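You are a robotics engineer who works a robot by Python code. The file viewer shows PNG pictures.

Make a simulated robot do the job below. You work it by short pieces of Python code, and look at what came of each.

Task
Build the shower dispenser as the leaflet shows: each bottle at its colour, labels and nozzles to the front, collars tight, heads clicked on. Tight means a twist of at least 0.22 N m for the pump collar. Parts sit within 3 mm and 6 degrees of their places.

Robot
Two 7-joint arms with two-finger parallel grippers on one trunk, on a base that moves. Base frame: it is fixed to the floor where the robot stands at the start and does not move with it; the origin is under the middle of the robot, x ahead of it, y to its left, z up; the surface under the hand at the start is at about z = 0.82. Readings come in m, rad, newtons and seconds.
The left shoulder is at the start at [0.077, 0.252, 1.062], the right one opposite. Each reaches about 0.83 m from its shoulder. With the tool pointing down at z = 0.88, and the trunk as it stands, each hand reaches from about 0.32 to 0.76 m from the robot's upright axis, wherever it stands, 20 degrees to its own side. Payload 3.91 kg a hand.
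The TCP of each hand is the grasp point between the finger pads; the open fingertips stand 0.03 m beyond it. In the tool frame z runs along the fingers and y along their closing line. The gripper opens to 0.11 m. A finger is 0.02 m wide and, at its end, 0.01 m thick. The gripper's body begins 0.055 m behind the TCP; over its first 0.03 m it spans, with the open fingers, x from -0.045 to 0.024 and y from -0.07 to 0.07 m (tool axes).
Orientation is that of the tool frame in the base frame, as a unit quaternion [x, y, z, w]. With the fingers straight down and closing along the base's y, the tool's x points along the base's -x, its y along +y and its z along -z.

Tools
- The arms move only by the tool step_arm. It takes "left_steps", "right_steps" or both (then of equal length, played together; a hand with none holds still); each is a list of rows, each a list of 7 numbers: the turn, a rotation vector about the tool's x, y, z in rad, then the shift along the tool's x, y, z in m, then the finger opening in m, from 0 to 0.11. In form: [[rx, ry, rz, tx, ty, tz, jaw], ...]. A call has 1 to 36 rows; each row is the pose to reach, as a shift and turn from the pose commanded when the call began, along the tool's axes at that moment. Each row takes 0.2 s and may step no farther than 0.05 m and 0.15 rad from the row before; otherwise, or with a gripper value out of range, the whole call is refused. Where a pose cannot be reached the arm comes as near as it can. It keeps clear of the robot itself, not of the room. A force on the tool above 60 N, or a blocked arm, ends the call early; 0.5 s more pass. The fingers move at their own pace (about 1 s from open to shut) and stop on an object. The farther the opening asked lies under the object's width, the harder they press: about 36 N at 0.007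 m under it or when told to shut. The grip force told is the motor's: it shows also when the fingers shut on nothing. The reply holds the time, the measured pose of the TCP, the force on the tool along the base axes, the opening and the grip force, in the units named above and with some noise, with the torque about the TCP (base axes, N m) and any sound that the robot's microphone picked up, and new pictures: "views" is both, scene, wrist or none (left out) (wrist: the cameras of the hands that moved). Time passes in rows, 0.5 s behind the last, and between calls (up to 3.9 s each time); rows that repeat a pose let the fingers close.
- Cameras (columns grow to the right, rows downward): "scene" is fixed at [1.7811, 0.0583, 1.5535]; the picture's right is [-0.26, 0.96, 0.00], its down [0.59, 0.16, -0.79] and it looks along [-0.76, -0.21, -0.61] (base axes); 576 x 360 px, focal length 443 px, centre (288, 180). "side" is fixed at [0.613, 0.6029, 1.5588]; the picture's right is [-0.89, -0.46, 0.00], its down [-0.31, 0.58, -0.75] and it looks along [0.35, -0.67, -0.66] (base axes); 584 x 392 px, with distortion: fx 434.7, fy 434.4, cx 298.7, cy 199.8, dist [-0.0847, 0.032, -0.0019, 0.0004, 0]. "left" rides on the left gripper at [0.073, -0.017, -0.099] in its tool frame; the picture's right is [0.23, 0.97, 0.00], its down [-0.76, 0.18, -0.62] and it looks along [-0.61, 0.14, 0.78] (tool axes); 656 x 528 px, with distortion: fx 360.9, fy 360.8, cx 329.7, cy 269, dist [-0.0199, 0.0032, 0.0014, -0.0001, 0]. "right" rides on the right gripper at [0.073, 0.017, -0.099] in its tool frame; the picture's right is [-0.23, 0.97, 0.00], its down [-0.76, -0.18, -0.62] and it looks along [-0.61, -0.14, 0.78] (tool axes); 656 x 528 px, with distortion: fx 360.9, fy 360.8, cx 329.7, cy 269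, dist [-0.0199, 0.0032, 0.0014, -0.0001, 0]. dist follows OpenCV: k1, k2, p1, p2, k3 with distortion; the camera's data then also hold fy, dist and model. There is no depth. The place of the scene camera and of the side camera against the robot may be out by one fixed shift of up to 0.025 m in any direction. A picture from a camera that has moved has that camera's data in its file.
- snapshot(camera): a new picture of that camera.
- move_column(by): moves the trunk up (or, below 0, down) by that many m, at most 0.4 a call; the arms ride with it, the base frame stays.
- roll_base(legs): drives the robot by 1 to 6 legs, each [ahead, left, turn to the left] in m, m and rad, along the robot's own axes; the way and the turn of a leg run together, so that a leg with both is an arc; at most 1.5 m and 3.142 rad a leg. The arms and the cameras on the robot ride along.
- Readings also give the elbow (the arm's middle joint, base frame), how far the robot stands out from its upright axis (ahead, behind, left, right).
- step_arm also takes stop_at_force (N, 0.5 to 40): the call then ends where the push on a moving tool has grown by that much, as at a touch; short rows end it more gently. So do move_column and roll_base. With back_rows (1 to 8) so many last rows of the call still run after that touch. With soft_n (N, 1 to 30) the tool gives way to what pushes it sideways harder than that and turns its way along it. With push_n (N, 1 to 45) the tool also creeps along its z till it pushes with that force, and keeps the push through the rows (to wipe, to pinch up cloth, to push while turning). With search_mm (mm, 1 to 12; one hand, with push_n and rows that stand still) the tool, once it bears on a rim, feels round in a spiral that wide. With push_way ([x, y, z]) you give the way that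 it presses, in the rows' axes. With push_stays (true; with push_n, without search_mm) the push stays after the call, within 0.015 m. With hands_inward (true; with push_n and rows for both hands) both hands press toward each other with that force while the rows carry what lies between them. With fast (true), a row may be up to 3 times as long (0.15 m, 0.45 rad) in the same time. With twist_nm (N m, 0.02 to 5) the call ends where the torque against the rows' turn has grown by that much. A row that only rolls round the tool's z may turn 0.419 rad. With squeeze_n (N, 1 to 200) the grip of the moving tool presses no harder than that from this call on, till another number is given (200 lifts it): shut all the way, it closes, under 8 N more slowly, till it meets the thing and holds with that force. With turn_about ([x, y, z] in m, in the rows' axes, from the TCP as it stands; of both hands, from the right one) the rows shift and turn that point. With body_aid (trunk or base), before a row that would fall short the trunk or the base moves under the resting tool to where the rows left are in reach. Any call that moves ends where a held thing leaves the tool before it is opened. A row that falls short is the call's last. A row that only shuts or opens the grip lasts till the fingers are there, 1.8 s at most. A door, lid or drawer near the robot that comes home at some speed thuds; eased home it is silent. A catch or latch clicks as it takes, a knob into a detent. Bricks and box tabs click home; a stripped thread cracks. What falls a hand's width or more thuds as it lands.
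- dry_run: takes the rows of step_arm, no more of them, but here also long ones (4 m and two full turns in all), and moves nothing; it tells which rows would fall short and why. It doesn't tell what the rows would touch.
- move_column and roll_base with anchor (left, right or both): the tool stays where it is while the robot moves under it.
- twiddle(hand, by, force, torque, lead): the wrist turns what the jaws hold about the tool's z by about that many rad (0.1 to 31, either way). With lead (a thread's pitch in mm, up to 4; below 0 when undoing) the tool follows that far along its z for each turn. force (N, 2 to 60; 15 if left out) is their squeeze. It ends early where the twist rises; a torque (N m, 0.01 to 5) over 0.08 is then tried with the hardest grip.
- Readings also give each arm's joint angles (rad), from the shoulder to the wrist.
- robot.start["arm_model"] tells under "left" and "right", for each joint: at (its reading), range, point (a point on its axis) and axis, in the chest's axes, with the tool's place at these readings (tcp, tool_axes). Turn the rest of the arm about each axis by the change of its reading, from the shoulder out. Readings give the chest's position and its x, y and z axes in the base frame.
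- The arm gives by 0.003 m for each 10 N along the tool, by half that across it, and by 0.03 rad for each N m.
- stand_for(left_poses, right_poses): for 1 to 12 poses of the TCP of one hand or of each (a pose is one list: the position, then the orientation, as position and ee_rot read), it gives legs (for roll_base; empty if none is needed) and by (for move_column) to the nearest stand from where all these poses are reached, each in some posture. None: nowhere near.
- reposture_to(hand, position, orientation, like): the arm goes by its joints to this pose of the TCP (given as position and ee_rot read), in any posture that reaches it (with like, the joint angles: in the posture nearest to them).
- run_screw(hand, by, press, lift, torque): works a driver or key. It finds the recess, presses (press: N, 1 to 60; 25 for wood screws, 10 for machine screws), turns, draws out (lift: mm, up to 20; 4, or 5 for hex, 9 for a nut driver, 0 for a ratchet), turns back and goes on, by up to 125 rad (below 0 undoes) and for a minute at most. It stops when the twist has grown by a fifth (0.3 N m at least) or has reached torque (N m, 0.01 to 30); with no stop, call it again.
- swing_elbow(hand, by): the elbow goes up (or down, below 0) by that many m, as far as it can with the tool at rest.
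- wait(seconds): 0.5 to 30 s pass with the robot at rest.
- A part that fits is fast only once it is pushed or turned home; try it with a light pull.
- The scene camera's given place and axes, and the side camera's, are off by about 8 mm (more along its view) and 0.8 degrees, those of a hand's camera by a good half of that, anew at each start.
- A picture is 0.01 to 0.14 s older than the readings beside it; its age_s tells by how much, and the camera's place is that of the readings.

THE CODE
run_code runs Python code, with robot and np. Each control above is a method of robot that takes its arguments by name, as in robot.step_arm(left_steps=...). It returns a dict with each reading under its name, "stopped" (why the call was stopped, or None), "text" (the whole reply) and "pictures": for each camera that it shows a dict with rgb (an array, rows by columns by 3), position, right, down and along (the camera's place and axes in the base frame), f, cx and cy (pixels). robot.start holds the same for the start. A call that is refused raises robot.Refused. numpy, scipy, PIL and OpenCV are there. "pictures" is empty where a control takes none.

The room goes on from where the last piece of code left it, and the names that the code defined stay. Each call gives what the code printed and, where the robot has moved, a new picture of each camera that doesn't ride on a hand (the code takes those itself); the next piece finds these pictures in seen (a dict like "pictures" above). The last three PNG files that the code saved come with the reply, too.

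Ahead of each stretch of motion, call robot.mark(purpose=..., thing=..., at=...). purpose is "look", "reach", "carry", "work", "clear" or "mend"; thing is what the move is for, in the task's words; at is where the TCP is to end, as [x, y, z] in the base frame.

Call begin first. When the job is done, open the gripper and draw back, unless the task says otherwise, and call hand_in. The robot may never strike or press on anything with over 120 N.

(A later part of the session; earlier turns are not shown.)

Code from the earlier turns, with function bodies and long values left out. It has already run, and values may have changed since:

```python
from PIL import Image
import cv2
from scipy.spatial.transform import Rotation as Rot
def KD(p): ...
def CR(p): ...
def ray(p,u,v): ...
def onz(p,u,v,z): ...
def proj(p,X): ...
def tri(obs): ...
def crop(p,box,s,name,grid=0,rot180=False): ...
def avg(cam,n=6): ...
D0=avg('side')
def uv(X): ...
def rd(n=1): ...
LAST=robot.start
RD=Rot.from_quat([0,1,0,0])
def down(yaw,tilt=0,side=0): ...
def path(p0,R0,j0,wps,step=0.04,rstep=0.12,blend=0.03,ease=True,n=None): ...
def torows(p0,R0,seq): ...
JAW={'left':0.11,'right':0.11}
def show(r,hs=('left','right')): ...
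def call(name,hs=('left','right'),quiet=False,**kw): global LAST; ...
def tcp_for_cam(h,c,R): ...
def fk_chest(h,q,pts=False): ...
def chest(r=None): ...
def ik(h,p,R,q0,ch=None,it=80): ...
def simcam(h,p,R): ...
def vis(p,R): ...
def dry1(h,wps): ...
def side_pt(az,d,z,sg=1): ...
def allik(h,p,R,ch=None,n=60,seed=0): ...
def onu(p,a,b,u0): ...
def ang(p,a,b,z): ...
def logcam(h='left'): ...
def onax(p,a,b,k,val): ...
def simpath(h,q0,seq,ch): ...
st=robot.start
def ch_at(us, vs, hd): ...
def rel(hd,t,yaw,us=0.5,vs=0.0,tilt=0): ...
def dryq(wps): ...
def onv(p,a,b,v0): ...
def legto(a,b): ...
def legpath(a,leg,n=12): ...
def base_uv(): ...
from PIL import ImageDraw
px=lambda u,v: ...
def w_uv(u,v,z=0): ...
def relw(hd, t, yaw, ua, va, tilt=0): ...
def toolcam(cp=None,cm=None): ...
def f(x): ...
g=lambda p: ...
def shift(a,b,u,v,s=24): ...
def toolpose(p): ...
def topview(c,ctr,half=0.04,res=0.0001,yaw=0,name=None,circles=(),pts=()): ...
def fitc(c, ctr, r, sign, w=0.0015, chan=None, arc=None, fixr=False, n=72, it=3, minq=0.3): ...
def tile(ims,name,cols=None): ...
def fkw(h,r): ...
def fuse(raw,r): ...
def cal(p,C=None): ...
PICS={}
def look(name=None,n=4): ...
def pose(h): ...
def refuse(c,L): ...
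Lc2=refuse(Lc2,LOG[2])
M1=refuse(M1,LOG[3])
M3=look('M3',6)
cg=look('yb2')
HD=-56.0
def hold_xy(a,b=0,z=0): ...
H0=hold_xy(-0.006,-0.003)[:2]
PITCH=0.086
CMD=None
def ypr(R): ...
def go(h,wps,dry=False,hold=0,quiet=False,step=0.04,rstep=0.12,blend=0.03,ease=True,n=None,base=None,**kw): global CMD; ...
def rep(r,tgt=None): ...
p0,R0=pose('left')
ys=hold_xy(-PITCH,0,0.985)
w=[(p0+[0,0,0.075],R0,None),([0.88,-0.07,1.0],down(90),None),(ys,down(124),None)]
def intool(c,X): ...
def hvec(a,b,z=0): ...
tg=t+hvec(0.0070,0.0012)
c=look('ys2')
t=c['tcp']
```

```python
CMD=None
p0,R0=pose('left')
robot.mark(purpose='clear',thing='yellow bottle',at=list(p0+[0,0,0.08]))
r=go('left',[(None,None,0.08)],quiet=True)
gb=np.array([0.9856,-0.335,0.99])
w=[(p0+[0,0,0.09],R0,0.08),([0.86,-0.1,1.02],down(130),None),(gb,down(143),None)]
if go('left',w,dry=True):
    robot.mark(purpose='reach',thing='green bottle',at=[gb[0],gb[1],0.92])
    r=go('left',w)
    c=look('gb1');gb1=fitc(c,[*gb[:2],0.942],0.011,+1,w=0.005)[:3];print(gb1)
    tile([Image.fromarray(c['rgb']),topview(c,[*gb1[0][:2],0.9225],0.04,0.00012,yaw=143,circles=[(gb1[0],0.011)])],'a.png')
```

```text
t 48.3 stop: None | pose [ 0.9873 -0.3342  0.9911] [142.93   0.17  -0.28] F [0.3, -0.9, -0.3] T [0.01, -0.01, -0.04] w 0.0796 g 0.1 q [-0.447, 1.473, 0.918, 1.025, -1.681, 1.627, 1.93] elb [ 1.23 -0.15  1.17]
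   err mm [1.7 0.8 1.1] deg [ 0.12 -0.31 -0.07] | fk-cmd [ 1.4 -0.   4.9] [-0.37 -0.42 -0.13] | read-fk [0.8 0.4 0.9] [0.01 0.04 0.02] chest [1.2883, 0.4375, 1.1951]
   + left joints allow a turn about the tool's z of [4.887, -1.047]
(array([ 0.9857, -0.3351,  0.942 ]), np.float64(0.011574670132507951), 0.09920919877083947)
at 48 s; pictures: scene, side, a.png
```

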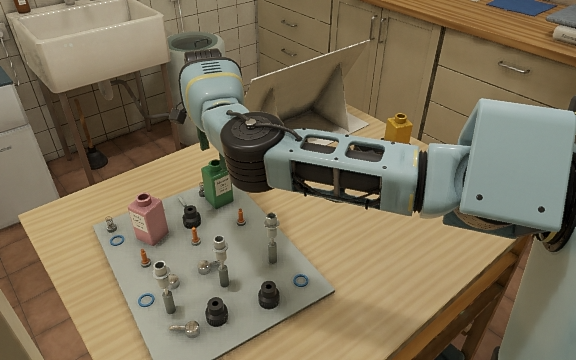

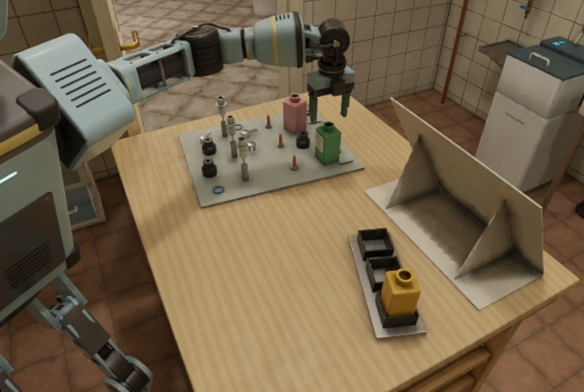

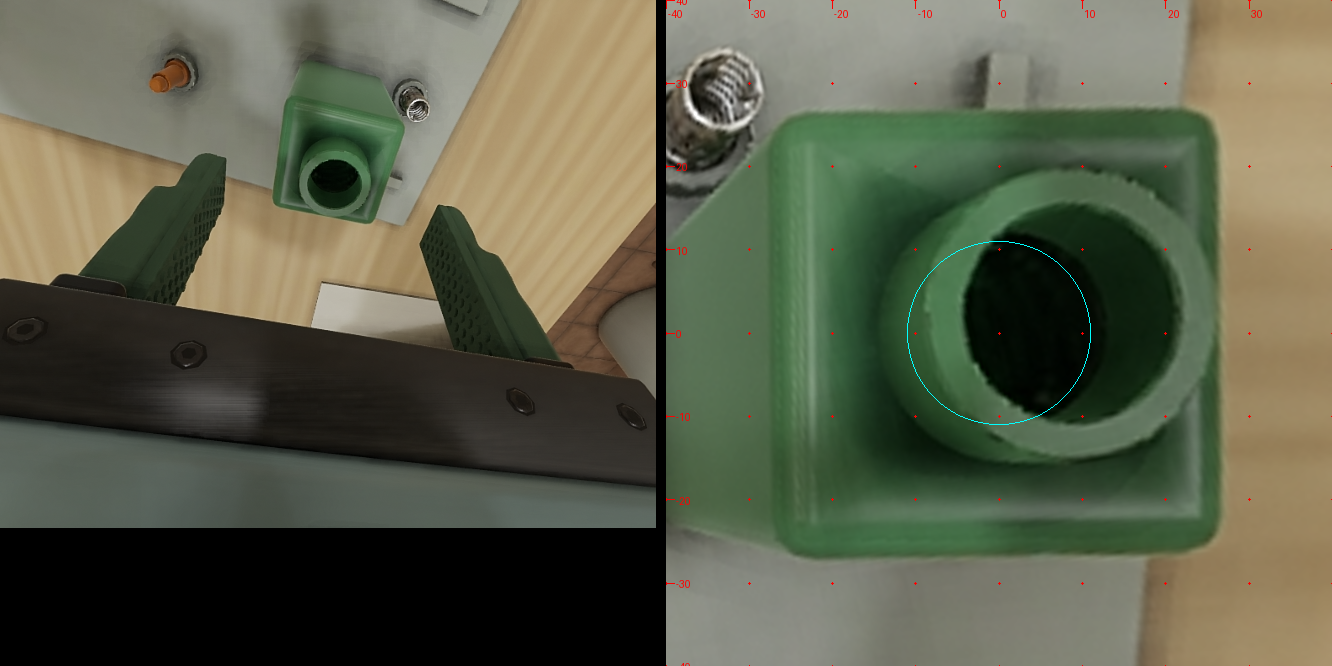

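```python
p=gb1[0]
r=go('left',[([p[0],p[1],0.92],down(143),0.07)],quiet=True)
r=go('left',[(None,None,0.0)],squeeze_n=20)
cg=look('gb2')
H0=(PICS['ys1']['tcp']+hvec(0.00375+0.0845,0.00125))[:2];PITCH=0.0845;print(H0)
p0,R0=pose('left')
gs=hold_xy(0,0,0.985)
w=[(p0+[0,0,0.08],R0,None),(w_uv(0.52,0.39,1.01),down(95),None),(w_uv(0.35,0.42,1.01),down(20),None),(gs,down(-56),None)]
if LAST['left_gripper_width']>0.05 and go('left',w,dry=True,rstep=0.14):
    robot.mark(purpose='carry',thing='green bottle',at=list(hold_xy(0,0,0.924)))
    r=go('left',w,rstep=0.14)
    c=look('gs1');t=c['tcp']
    tile([topview(c,[t[0],t[1],0.8625],0.04,0.0001,yaw=HD+180),topview(c,[t[0],t[1],t[2]-0.097],0.04,0.0001,yaw=HD+180)],'a.png');Image.fromarray(c['rgb']).save('l.png')
```

```text
t 50.7 stop: None | pose [ 0.9852 -0.3346  0.9183] [143.33   0.07  -0.01] F [-0.4, -0.7, 0.3] T [-0.02, -0.03, -0.03] w 0.0535 g 17.8 q [-0.527, 1.52, 0.661, 0.977, -1.464, 1.358, 1.92] elb [ 1.22 -0.14  1.17]
   err mm [-0.4 -0.2  0.3] deg [-0.06  0.12 -0.  ] | fk-cmd [ 1.1 -0.2  3.9] [-0.38 -0.4   0.26] | read-fk [ 1.7  0.6 -0.7] [-0.03 -0.11 -0.07] chest [1.2883, 0.4375, 1.1951]
   + left_mean force [0.16, -0.25, 0.09]
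   + left joints allow a turn about the tool's z of [4.887, -1.047]
[0.6998 0.0008]
29 left hand would fall short: row 26, 27, 28, 29 (row 26: joint 2, 7 at its end (1 is at the shoulder); short by 0.008 m and 2.496 rad; another posture of the arm reaches the last pose; with body_aid the robot looks for a place from which the rows are in reach)
at 51 s; pictures: scene, side
```

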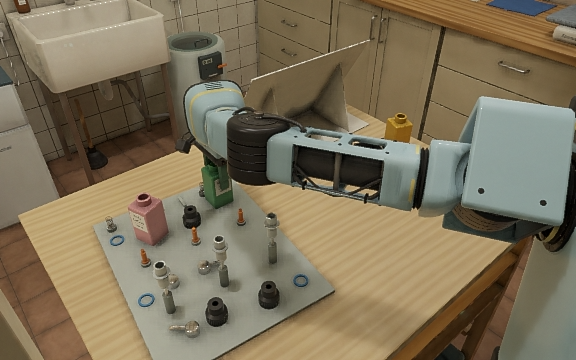

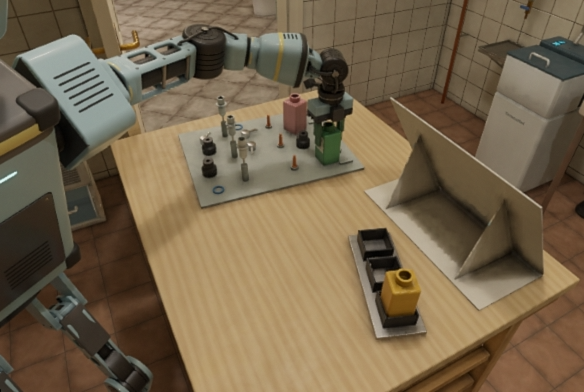

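```python
def torows(p0,R0,seq):
    rows=[];prev=np.zeros(3)
    for p,R,j in seq:
        rv=(R0.inv()*R).as_rotvec();a=np.linalg.norm(rv)
        if a>1e-6:
            alt=rv*(1-2*np.pi/a)
            if np.linalg.norm(alt-prev)<np.linalg.norm(rv-prev): rv=alt
        prev=rv;rows.append(list(map(float,np.r_[rv,R0.inv().apply(p-p0),np.clip(j,0,0.11)])))
    return rows
if go('left',w,dry=True,rstep=0.14):
    robot.mark(purpose='carry',thing='green bottle',at=list(hold_xy(0,0,0.924)))
    r=go('left',w,rstep=0.14)
    c=look('gs1');t=c['tcp']
    tile([topview(c,[t[0],t[1],0.8625],0.04,0.0001,yaw=HD+180),topview(c,[t[0],t[1],t[2]-0.095],0.04,0.0001,yaw=HD+180)],'a.png');Image.fromarray(c['rgb']).save('l.png')
```

```text
t 57.0 stop: None | pose [0.7009 0.0009 0.9866] [-56.07   0.19   0.14] F [-0.3, 0.3, -1.0] T [0.03, 0.01, 0.0] w 0.0535 g 17.5 q [-0.929, 2.323, 0.969, 1.035, -1.194, 1.333, -0.806] elb [ 1.   -0.03  1.24]
   err mm [1.1 0.1 1.6] deg [ 0.24 -0.01 -0.07] | fk-cmd [ 0.  -0.1  0.3] [-0.18 -0.48  0.13] | read-fk [ 1.4 -1.3 -0.2] [0.02 0.   0.06] chest [1.2884, 0.4375, 1.1953]
   + left joints allow a turn about the tool's z of [2.094, -4.014]
at 57 s; pictures: scene, side, a.png, l.png
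```

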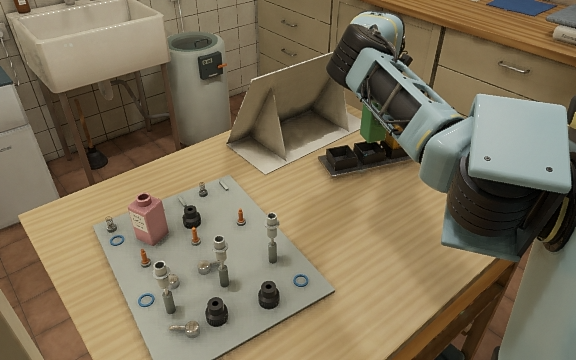

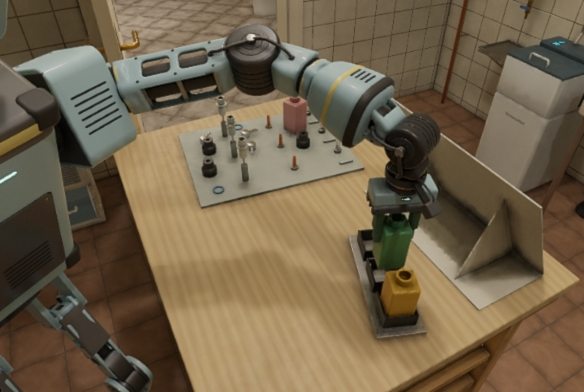

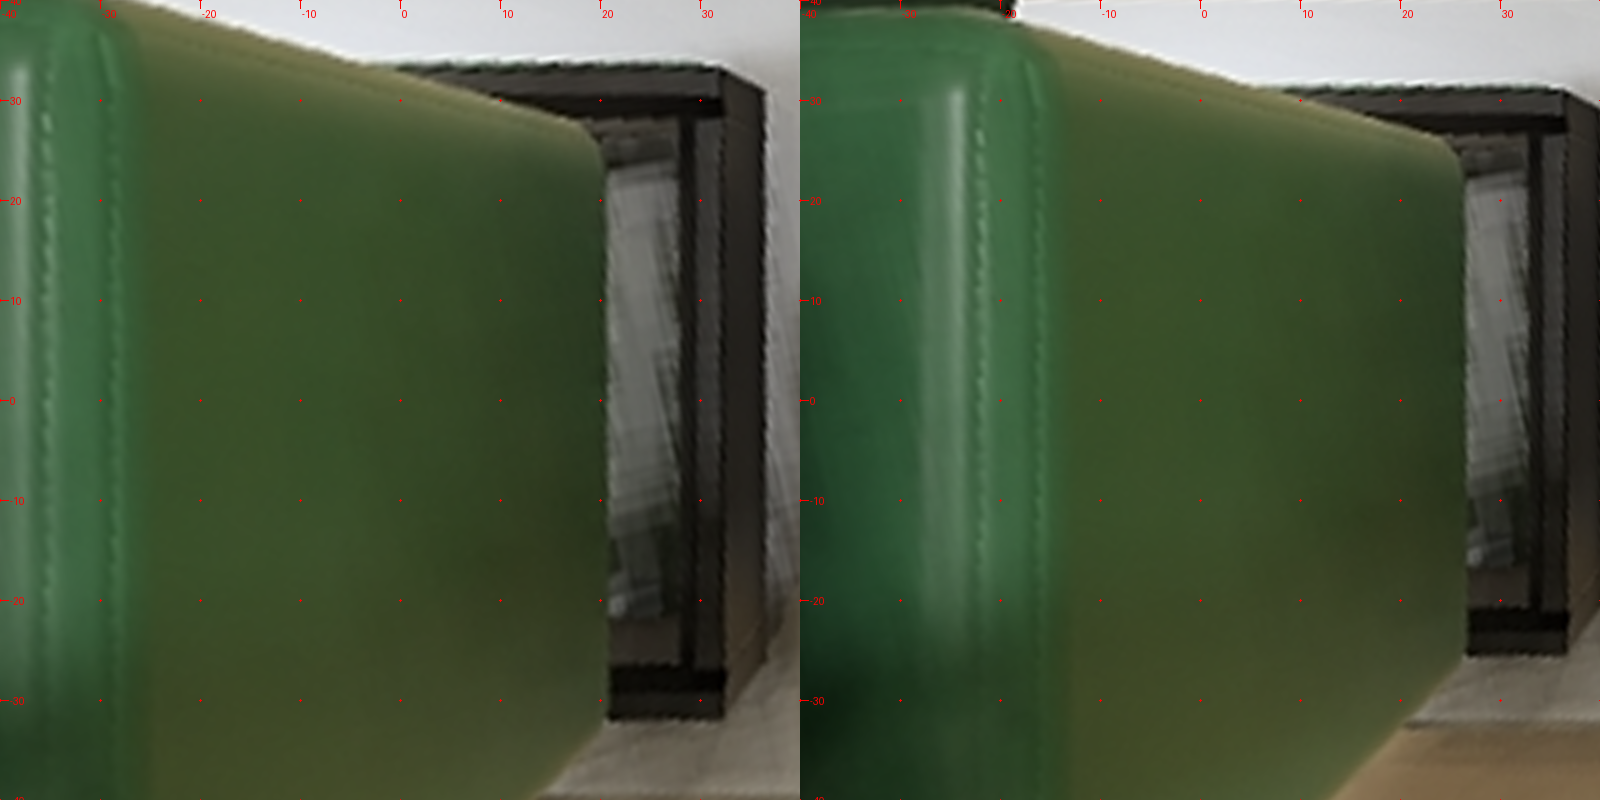

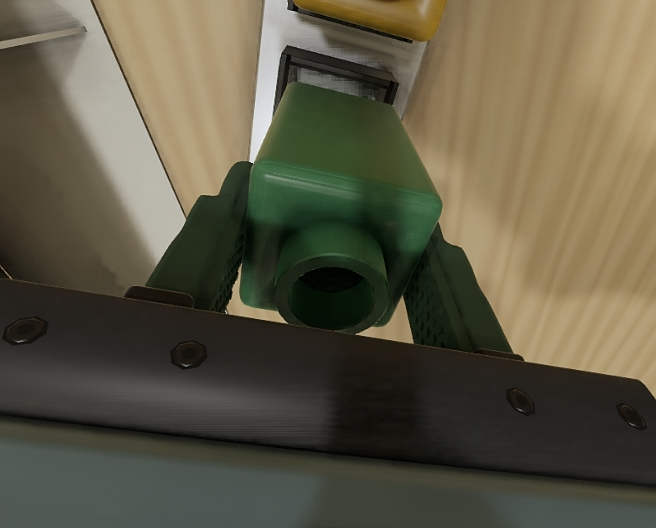

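```python
tg=t+hvec(0.00015,-0.00075);GC=tg.copy()
r=go('left',[([tg[0],tg[1],0.968],down(-56),None),([tg[0],tg[1],0.915],None,None)],step=0.008,blend=0.003,stop_at_force=5)
c=look('gs2');Image.fromarray(c['rgb']).save('l.png');CMD=None
```

```text
t 59.5 stop: stopped in row 7 (left hand): the force on the tool changed by as much as was asked; the commanded pose now lies on the row's line, as far along as the tool got | pose [0.7006 0.0002 0.9475] [-56.01  -0.17  -0.38] F [0.5, -1.1, 0.4] T [-0.02, -0.05, -0.02] w 0.0535 g 17.4 q [-1.016, 2.327, 0.991, 1.023, -1.225, 1.269, -0.801] elb [ 1.   -0.02  1.22]
   err mm [ 0.3 -0.1 32.5] deg [-0.35  0.22 -0.01] | fk-cmd [ 1.2 -0.8 32.4] [-0.56 -0.37  0.06] | read-fk [ 0.6 -0.1  0.8] [0.03 0.2  0.15] chest [1.2886, 0.4375, 1.1956]
   + left joints allow a turn about the tool's z of [2.094, -4.014]
   + stopped in row 7 (left hand) the force on the tool changed by as much as was asked; the commanded pose now lies on the row's line, as far along as the tool got
at 60 s; pictures: scene, side, l.png
```

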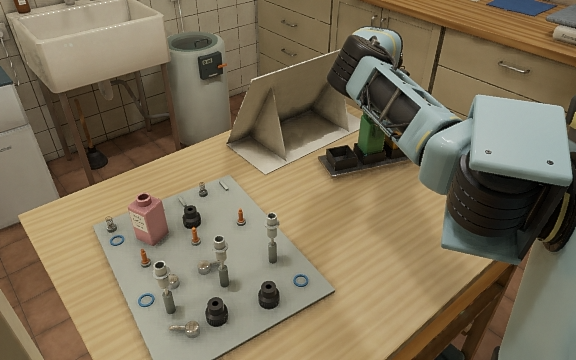

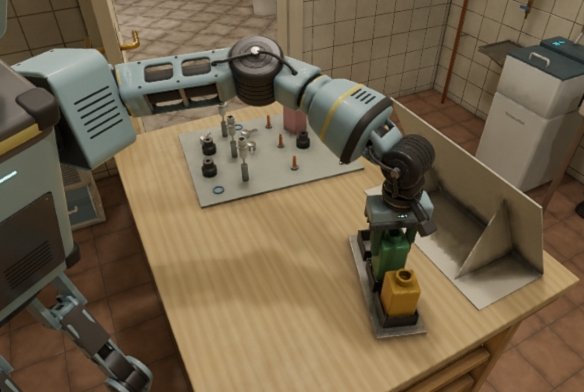

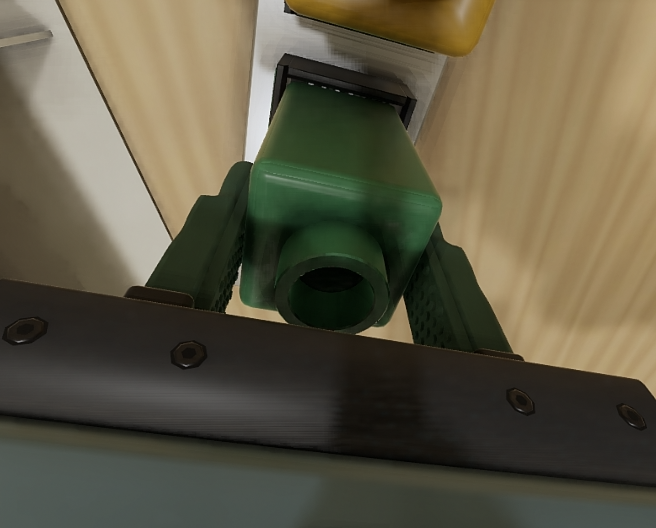

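```python
t=c['tcp']
tile([topview(c,[t[0],t[1],0.8625],0.04,0.0001,yaw=HD+180),topview(c,[t[0],t[1],0.8515],0.04,0.0001,yaw=HD+180)],'a.png')
c2=PICS['ys2'];t2=c2['tcp'];c1=PICS['gs1']
tile([topview(c2,[t2[0],t2[1],0.8625],0.04,0.0001,yaw=HD),topview(c1,[*c1['tcp'][:2],0.8515],0.04,0.0001,yaw=HD+180)],'b.png')
print(LAST['text'])
```

```text
time: 59.5
left_position: [0.7002, -0.0, 0.9478]
left_ee_rot: [0.469, 0.883, -0.004, -0.001]
left_ft_force: [0.5, -1.1, 0.4]
left_wrist_torque: [-0.02, -0.05, -0.02]
left_gripper_width: 0.0535
left_gripper_force: 17.4
left_joint angles: [-1.016, 2.327, 0.991, 1.023, -1.225, 1.269, -0.801]
left_elbow: [0.9965, -0.0239, 1.2194]
right_position: [0.9771, 0.8515, 1.3235]
right_ee_rot: [0.921, -0.118, -0.111, 0.355]
right_ft_force: [-0.8, 0.2, 0.5]
right_wrist_torque: [0.0, 0.03, 0.04]
right_gripper_width: 0.11
right_gripper_force: 0.1
right_joint angles: [1.721, 1.206, -0.288, 1.709, -0.977, 1.969, -2.082]
right_elbow: [1.1756, 1.0024, 1.1928]
left joints allow a turn about the tool's z of: [2.094, -4.014]
trunk travel left (down, up): [-0.447, 0.067]
robot x, y, heading: [1.3201, 0.4371, 3.081]
stands out: [0.676, 0.28, 0.553, 0.63]
chest position: [1.2886, 0.4375, 1.1956]
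chest axes: [[-0.9315, 0.0554, -0.3596], [-0.0594, -0.9982, 0.0], [-0.3589, 0.0213, 0.9331]]
stops so far: 1
stopped in row 7 (left hand): the force on the tool changed by as much as was asked; the commanded pose now lies on the row's line, as far along as the tool got
at 60 s; pictures: a.png, b.png
```

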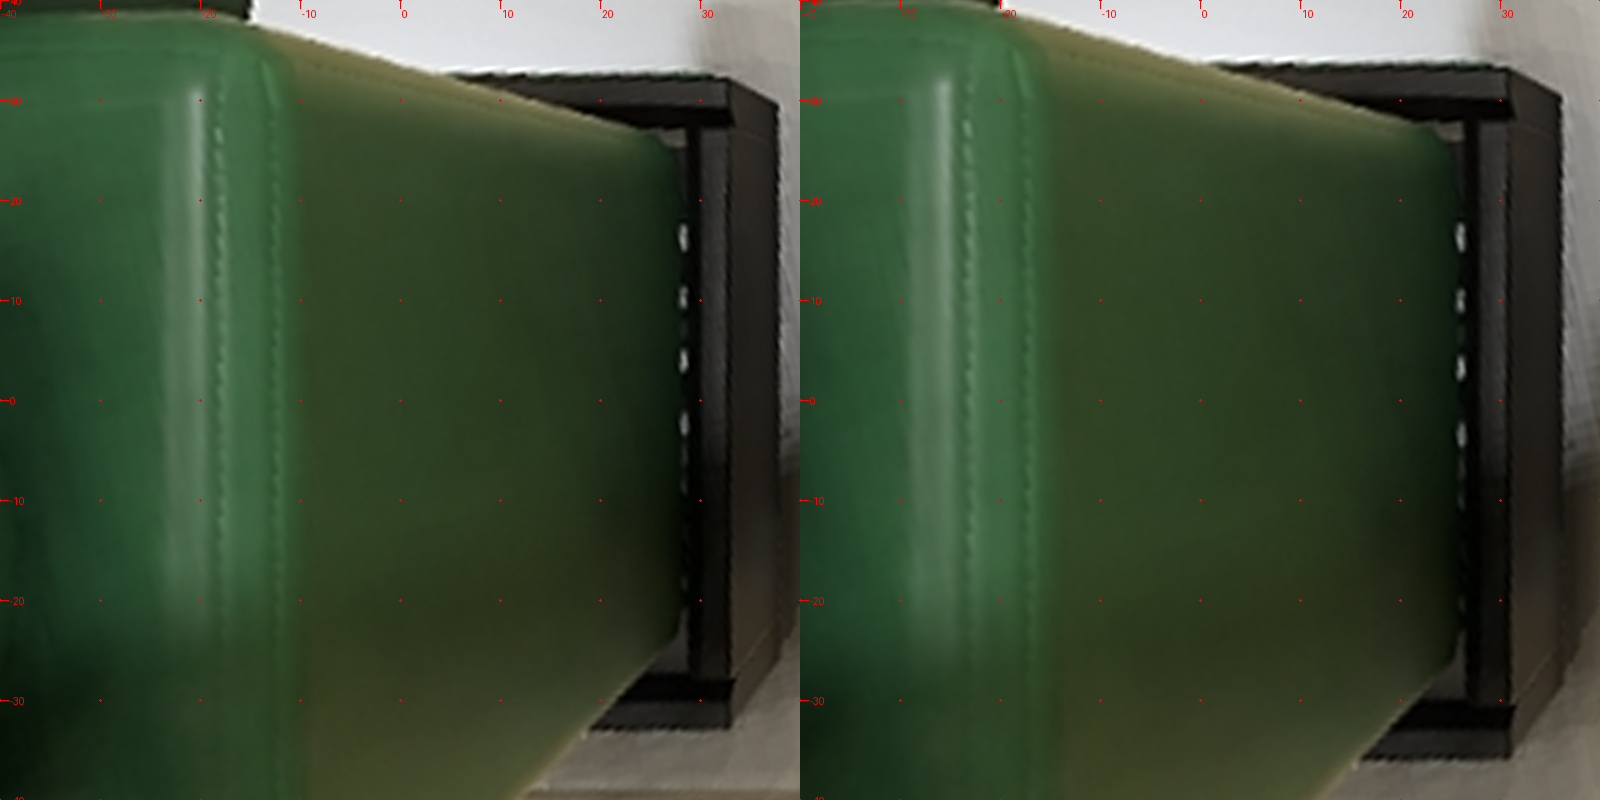

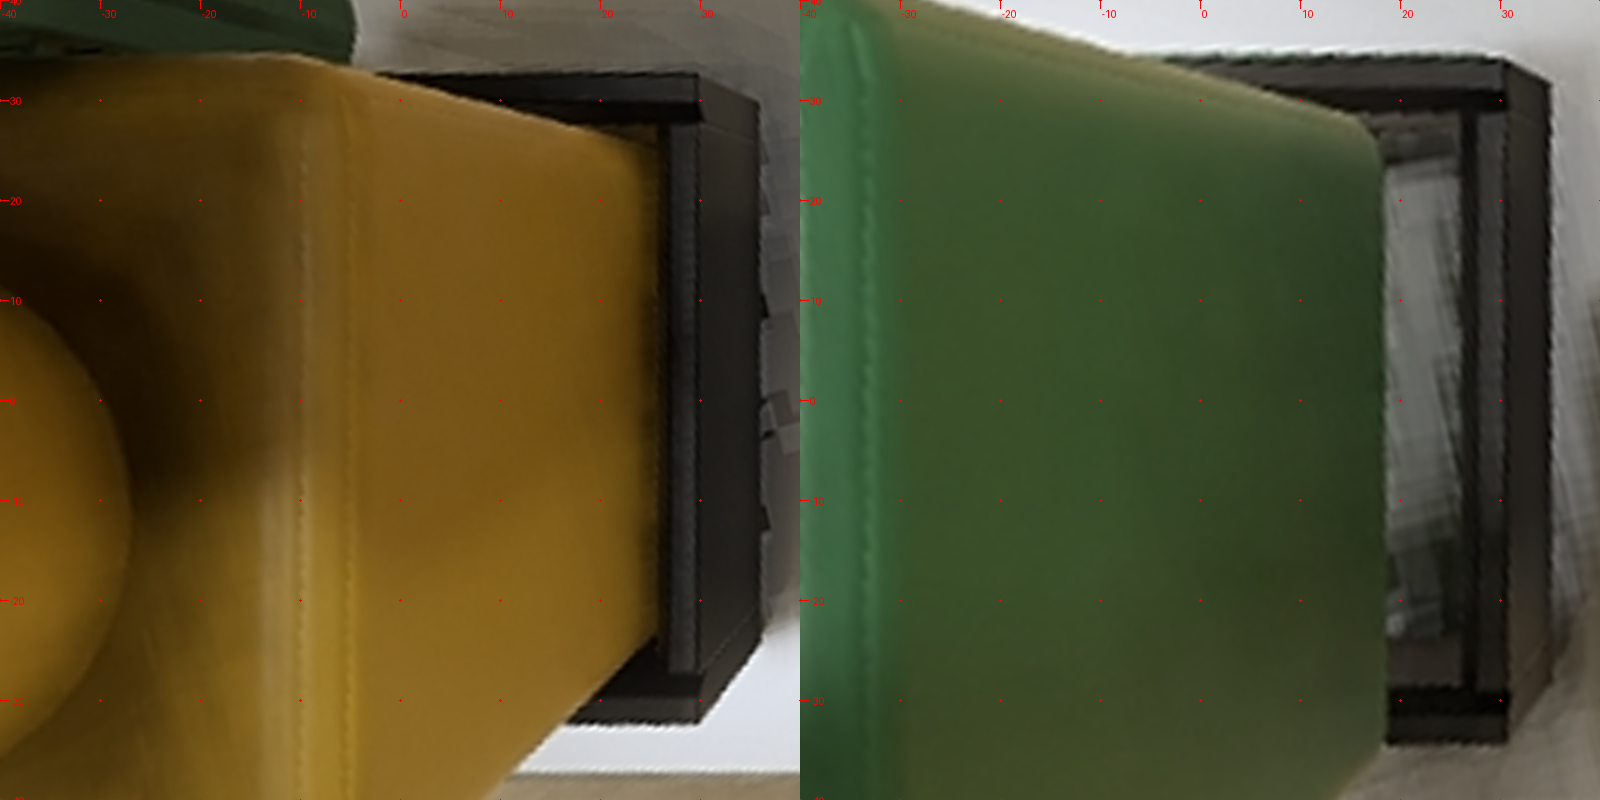

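```python
tg=t+hvec(-0.0013,0.0001)
robot.mark(purpose='carry',thing='green bottle',at=[tg[0],tg[1],0.9216])
r=go('left',[([tg[0],tg[1],t[2]-0.001],None,None),([tg[0],tg[1],0.916],None,None)],step=0.004,blend=0.0005,stop_at_force=6,soft_n=2)
c=look('gs3');Image.fromarray(c['rgb']).save('l.png');CMD=None
```

```text
t 61.9 stop: stopped in row 10 (left hand): the force on the tool changed by as much as was asked; the commanded pose now lies on the row's line, as far along as the tool got | pose [ 0.6994 -0.0006  0.9219] [-56.17  -0.67  -0.11] F [0.2, -1.7, 0.1] T [-0.05, -0.06, -0.02] w 0.0535 g 17.9 q [-1.065, 2.349, 0.977, 0.988, -1.21, 1.229, -0.819] elb [ 0.99 -0.02  1.21]
   err mm [-0.6 -2.   5.9] deg [-0.26 -0.49 -0.16] | fk-cmd [-1.2 -1.7  5.4] [-0.26 -0.54 -0.26] | read-fk [-0.1 -0.9  1.5] [-0.06  0.04  0.22] chest [1.2883, 0.4374, 1.1955]
   + left joints allow a turn about the tool's z of [2.094, -4.014]
   + stopped in row 10 (left hand) the force on the tool changed by as much as was asked; the commanded pose now lies on the row's line, as far along as the tool got
at 62 s; pictures: scene, side, l.png
```

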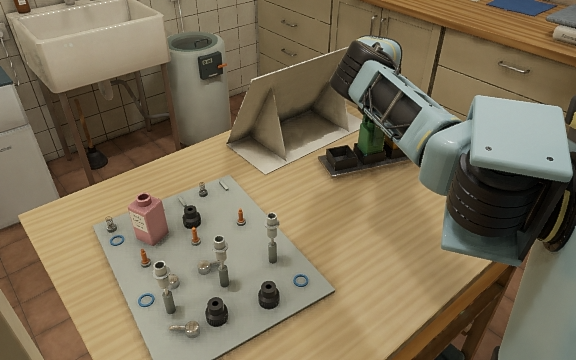

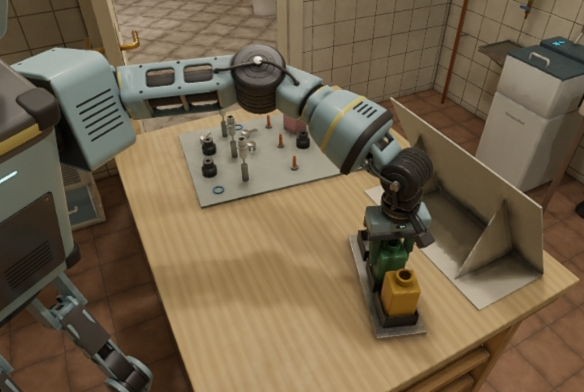

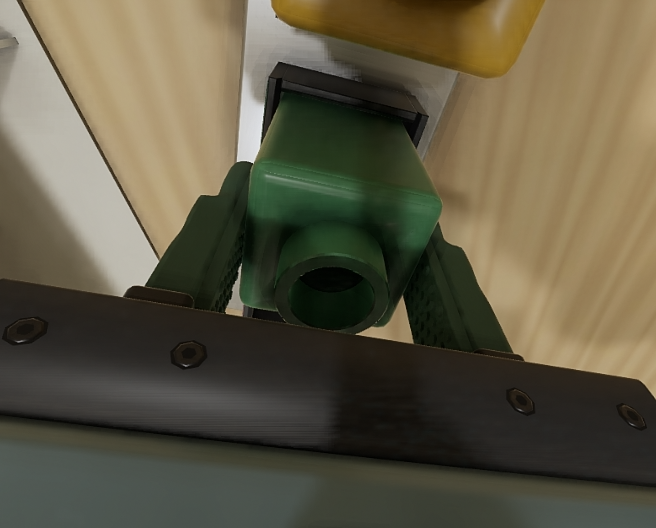

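```python
p0,R0=pose('left')
robot.mark(purpose='clear',thing='green bottle',at=list(p0+[0,0,0.08]))
r=go('left',[(None,None,0.08)],quiet=True)
pb=np.array([1.141,-0.4335,0.99])
w=[(p0+[0,0,0.1],R0,0.08),(w_uv(0.42,0.40,1.04),down(-10),None),(w_uv(0.68,0.31,1.04),down(55,-8),None),(pb,down(76.5,-12),None)]
if go('left',w,dry=True,rstep=0.14):
    robot.mark(purpose='reach',thing='pink bottle',at=[pb[0],pb[1],0.92])
    r=go('left',w,rstep=0.14)
    c=look('pb1');pb1=fitc(c,[*pb[:2],0.942],0.011,+1,w=0.005)[:3];print(pb1)
    tile([Image.fromarray(c['rgb']),topview(c,[*pb1[0][:2],0.9225],0.04,0.00012,yaw=76.5,circles=[(pb1[0],0.011)])],'a.png')
```

```text
t 67.3 stop: None | pose [ 1.1395 -0.4335  0.9912] [76.38 11.77 -0.15] F [-0.3, 0.0, -0.1] T [0.03, -0.02, 0.02] w 0.0797 g 0.0 q [-0.567, 1.197, 1.381, 0.983, -2.07, 1.587, 0.401] elb [ 1.31 -0.14  1.13]
   err mm [-1.5 -0.   1.2] deg [ 0.19 -0.2  -0.09] | fk-cmd [-3.2  0.3  2. ] [ 0.16 -0.1  -0.11] | read-fk [ 1.4  0.4 -1.2] [ 0.04 -0.2  -0.04] chest [1.2881, 0.4376, 1.1946]
   + left joints allow a turn about the tool's z of [3.316, -2.793]
(array([ 1.142, -0.435,  0.942]), np.float64(0.011290947734672381), 0.15413923299211452)
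at 67 s; pictures: scene, side, a.png
```

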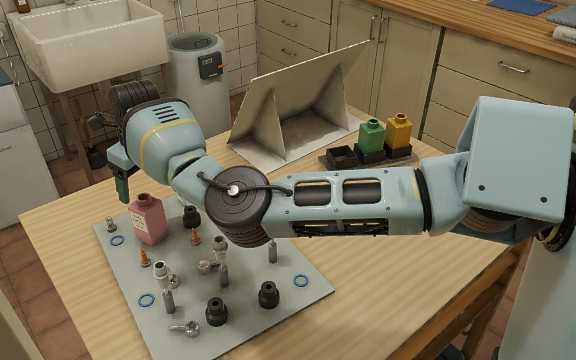

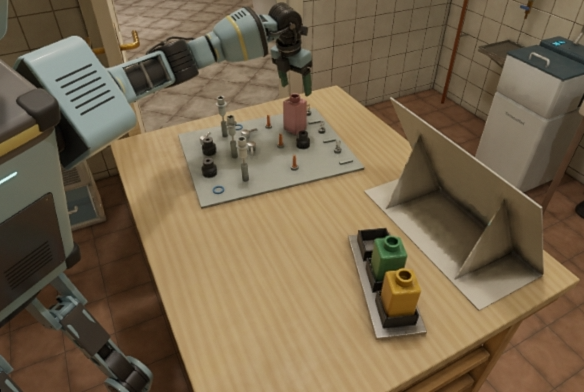

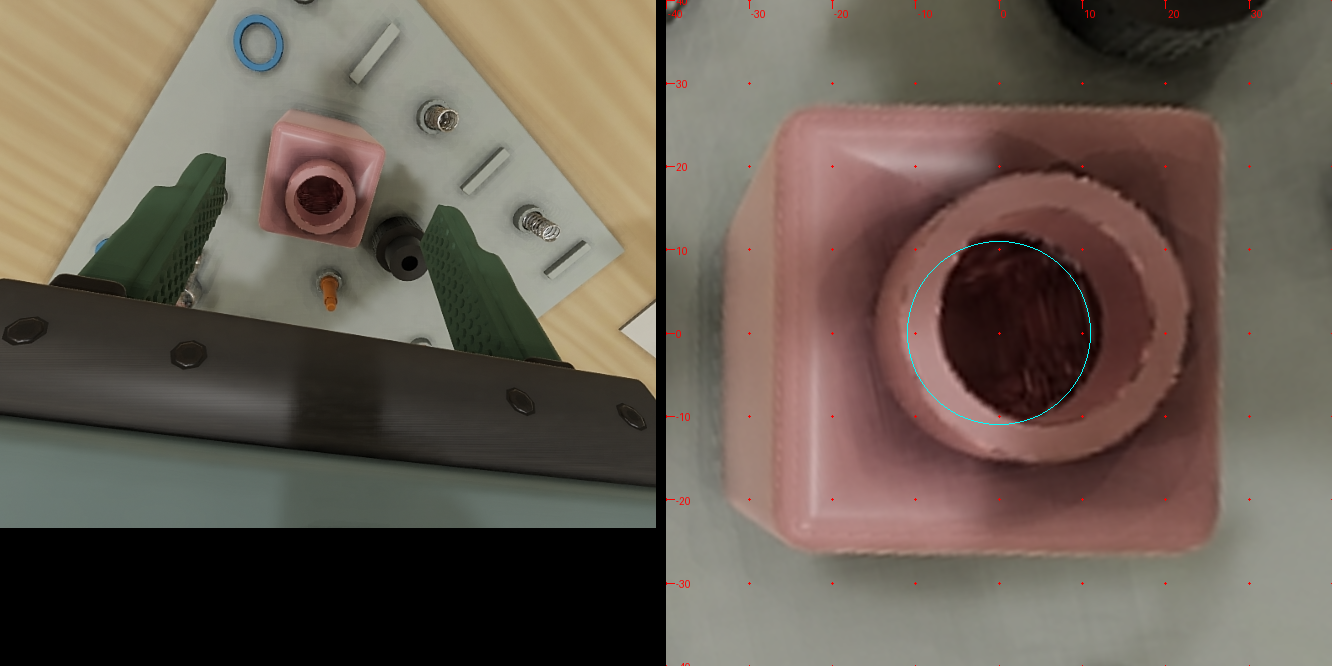

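```python
p=pb1[0]
r=go('left',[([p[0],p[1],0.92],down(76.3,-12),0.07)],quiet=True)
r=go('left',[(None,None,0.0)],squeeze_n=20)
cg=look('pb2')
p0,R0=pose('left')
ps=hold_xy(PITCH,0,0.985);Rp=Rot.from_euler('z',-56-ypr(R0)[0],degrees=True)*R0
Rz=lambda a:Rot.from_euler('z',a,degrees=True)
w=[(p0+[0,0.004,0.085],R0,None),(w_uv(0.55,0.34,1.01),Rz(-50)*R0,None),(w_uv(0.40,0.37,1.01),Rz(-100)*R0,None),(ps,Rp,None)]
if LAST['left_gripper_width']>0.05 and go('left',w,dry=True,rstep=0.14):
    robot.mark(purpose='carry',thing='pink bottle',at=list(hold_xy(PITCH,0,0.924)))
    r=go('left',w,rstep=0.14)
    c=look('ps1');t=c['tcp']
    tile([topview(c,[t[0],t[1],0.8625],0.04,0.0001,yaw=HD+180),topview(c,[t[0],t[1],t[2]-0.095],0.04,0.0001,yaw=HD+180)],'a.png');Image.fromarray(c['rgb']).save('l.png')
```

```text
t 69.9 stop: None | pose [ 1.1433 -0.4353  0.9195] [76.56 12.17  0.44] F [-0.2, -1.2, -0.6] T [0.02, -0.05, -0.02] w 0.0537 g 17.8 q [-0.487, 1.15, 1.15, 0.937, -2.011, 1.403, 0.401] elb [ 1.31 -0.13  1.11]
   err mm [-0.1 -0.1  0.3] deg [-0.01  0.04  0.01] | fk-cmd [-1.2 -0.1  0.3] [0.04 0.26 0.1 ] | read-fk [0.4 0.8 0.8] [ 0.19 -0.01 -0.14] chest [1.288, 0.4376, 1.1946]
   + left_mean force [0.04, -0.16, 0.05]
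   + left joints allow a turn about the tool's z of [3.316, -2.793]
t 74.5 stop: None | pose [ 0.7476 -0.0676  0.9803] [-56.01  11.83   0.44] F [0.7, -0.1, -1.4] T [0.03, -0.02, -0.04] w 0.0537 g 17.1 q [-0.85, 2.046, 0.93, 1.173, -1.114, 1.223, -0.977] elb [ 1.07 -0.09  1.23]
   err mm [ 0.5  1.7 -4.7] deg [-0.28 -0.19 -0.01] | fk-cmd [ 0.4  0.6 -2.4] [-0.23  0.05  0.03] | read-fk [-0.8  0.5  1.4] [0.16 0.1  0.04] chest [1.2893, 0.4366, 1.1932]
   + left joints allow a turn about the tool's z of [1.92, -4.538]
at 75 s; pictures: scene, side, a.png, l.png
```

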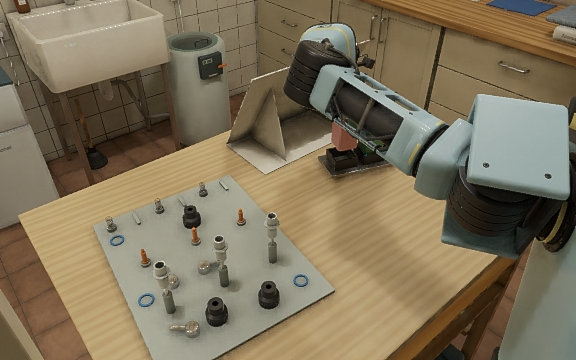

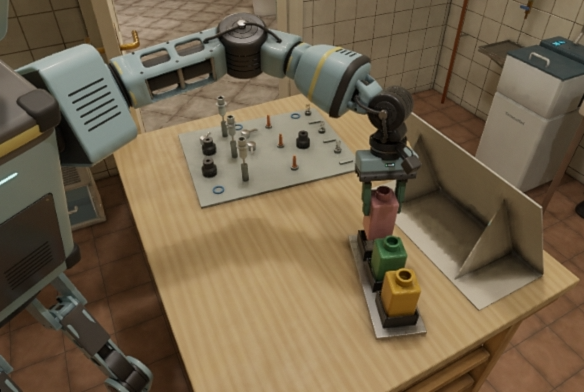

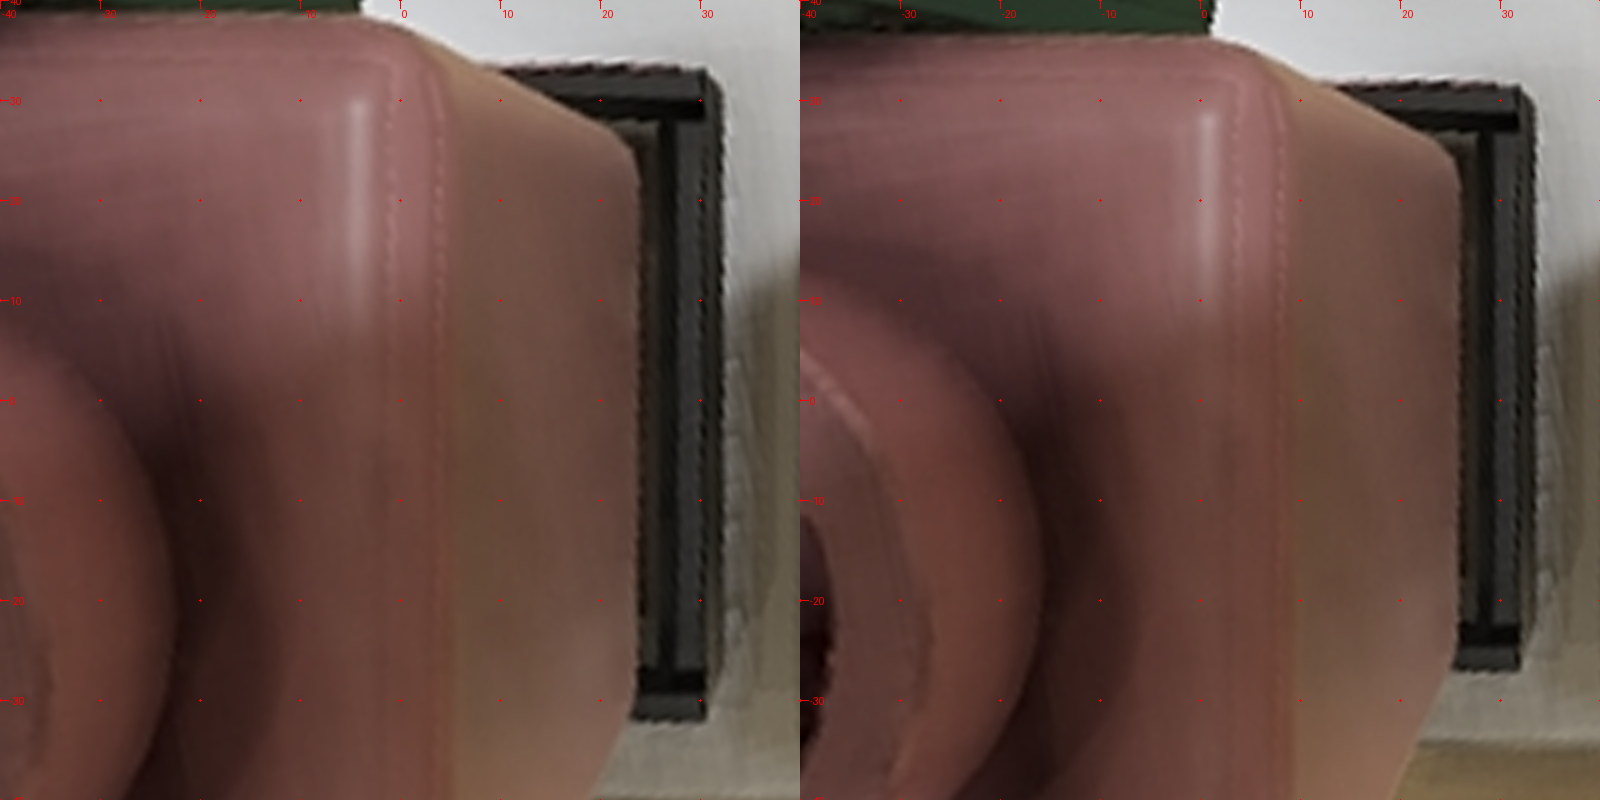

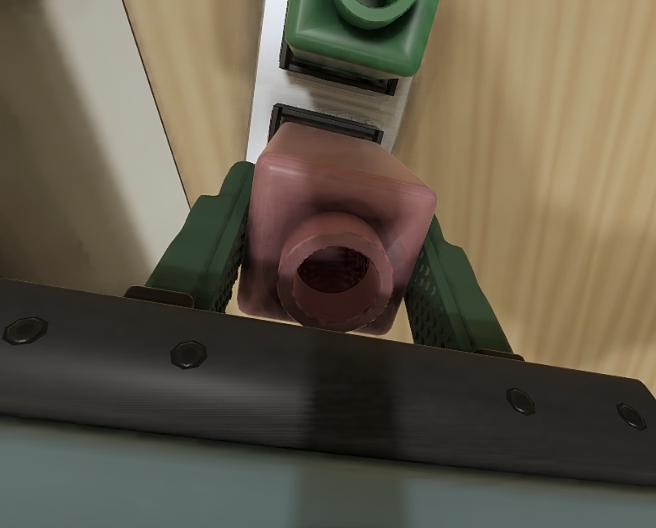

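```python
tg=t+hvec(0.00105,-0.00065)
r=go('left',[([tg[0],tg[1],0.968],down(-56,-12.1),None),([tg[0],tg[1],0.916],None,None)],step=0.006,blend=0.003,stop_at_force=6,soft_n=2)
c=look('ps2');Image.fromarray(c['rgb']).save('l.png');CMD=None
```

```text
t 77.7 stop: stopped in row 13 (left hand): the force on the tool changed by as much as was asked; the commanded pose now lies on the row's line, as far along as the tool got | pose [ 0.7478 -0.0693  0.9223] [-55.98  11.89   0.09] F [0.2, -0.3, 0.2] T [-0.01, 0.0, 0.03] w 0.0537 g 17.1 q [-0.965, 2.066, 0.902, 1.145, -1.072, 1.089, -1.021] elb [ 1.06 -0.09  1.21]
   err mm [ 0.1 -0.5  6.3] deg [-0.12 -0.19 -0.  ] | fk-cmd [ 0.7 -0.4  4.8] [-0.25 -0.03  0.1 ] | read-fk [-0.4  1.4  0.7] [ 0.04 -0.13 -0.1 ] chest [1.2892, 0.4366, 1.1932]
   + left joints allow a turn about the tool's z of [1.92, -4.538]
   + stopped in row 13 (left hand) the force on the tool changed by as much as was asked; the commanded pose now lies on the row's line, as far along as the tool got
at 78 s; pictures: scene, side, l.png
```

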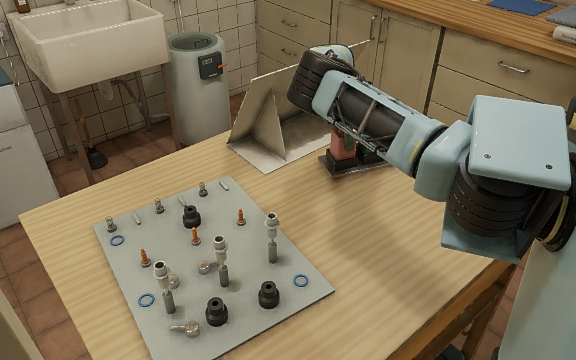

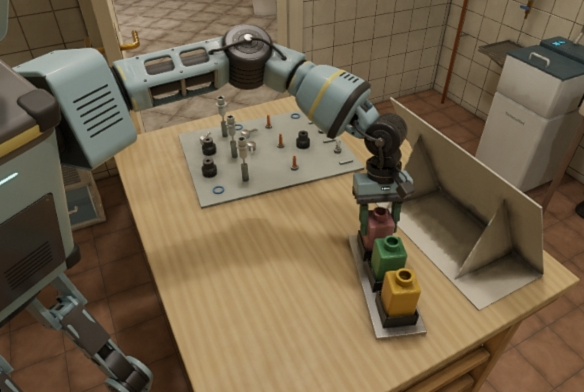

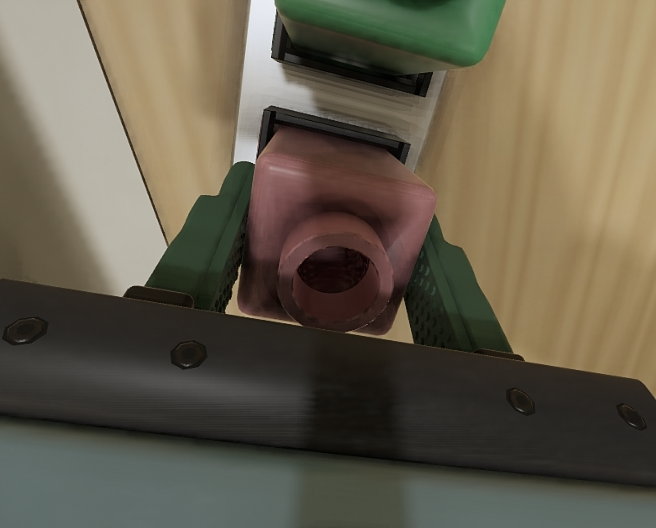

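```python
off=np.array([0.023,0.008,0.006])
def sidecam(p): q=dict(p);q['position']=np.array(p['position'])-off;return q
def planeview(c,o,ex,ey,half,res,name=None):
    n=int(2*half/res);a=(np.arange(n)-n/2+.5)*res;A,B=np.meshgrid(a,-a)
    X=np.array(o)+A[...,None]*ex+B[...,None]*ey;p_=proj(c,X.reshape(-1,3)).reshape(n,n,2).astype('f')
    im=Image.fromarray(cv2.remap(c['rgb'],p_[...,0],p_[...,1],cv2.INTER_CUBIC));d=ImageDraw.Draw(im)
    for k in np.arange(-int(half/0.02),int(half/0.02)+1):
        X_=n/2+k*0.02/res;d.text((X_+2,2),'%d'%(k*20),fill='red');d.text((2,n-X_-5),'%d'%(k*20),fill='red')
        for l in np.arange(-int(half/0.02),int(half/0.02)+1): Y_=n/2+l*0.02/res;d.ellipse([X_-1,Y_-1,X_+1,Y_+1],fill='red')
    return im
Dn=avg('side',6);Sn=avg('scene',6);t,R=pose('left')
ex,ey,ez=R.as_matrix().T
tile([planeview(sidecam(Dn),t-0.08*ez,-ey,-ez,0.14,0.0005),planeview(sidecam(D0),np.array(st['right_position'])+[0,0,0.08],np.array([-1.,0,0]),np.array([0,0,1.]),0.14,0.0005),planeview(sidecam(D0),np.array(st['left_position'])+[0,0,0.08],np.array([-1.,0,0]),np.array([0,0,1.]),0.14,0.0005)],'a.png')
pb=PICS['pb1'];BL_=(-1,0,1)
for z in (0.822,0.825):
    a=fitc(pb,onz(pb,258,42,z),0.015,-1,chan=BL_,w=0.002);b=fitc(pb,a[0],0.0112,+1,chan=BL_,w=0.002);print(z,a[:3],b[:3])
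tile([topview(pb,a[0],0.022,0.00008),topview(Lc2,onz(Lc2,434.5,223.5,0.825),0.022,0.00008),topview(M1,onz(M1,347,248.5,0.825),0.022,0.00008)],'b.png')
print(onz(Lc2,434.5,223.5,0.825),onz(M1,347,248.5,0.825))
```

```text
0.822 (array([ 1.1773, -0.5057,  0.822 ]), np.float64(0.015813052809988674), 0.03292548882577809) (array([ 1.1773, -0.5056,  0.822 ]), np.float64(0.011488593763902962), 0.03621462573270579)
0.825 (array([ 1.1769, -0.5054,  0.825 ]), np.float64(0.015640138068564655), 0.03255685429726443) (array([ 1.177 , -0.5054,  0.825 ]), np.float64(0.011362957542798204), 0.03583409888366362)
[ 1.177  -0.0815  0.825 ] [ 1.1777 -0.0797  0.825 ]
at 78 s; pictures: a.png, b.png
```

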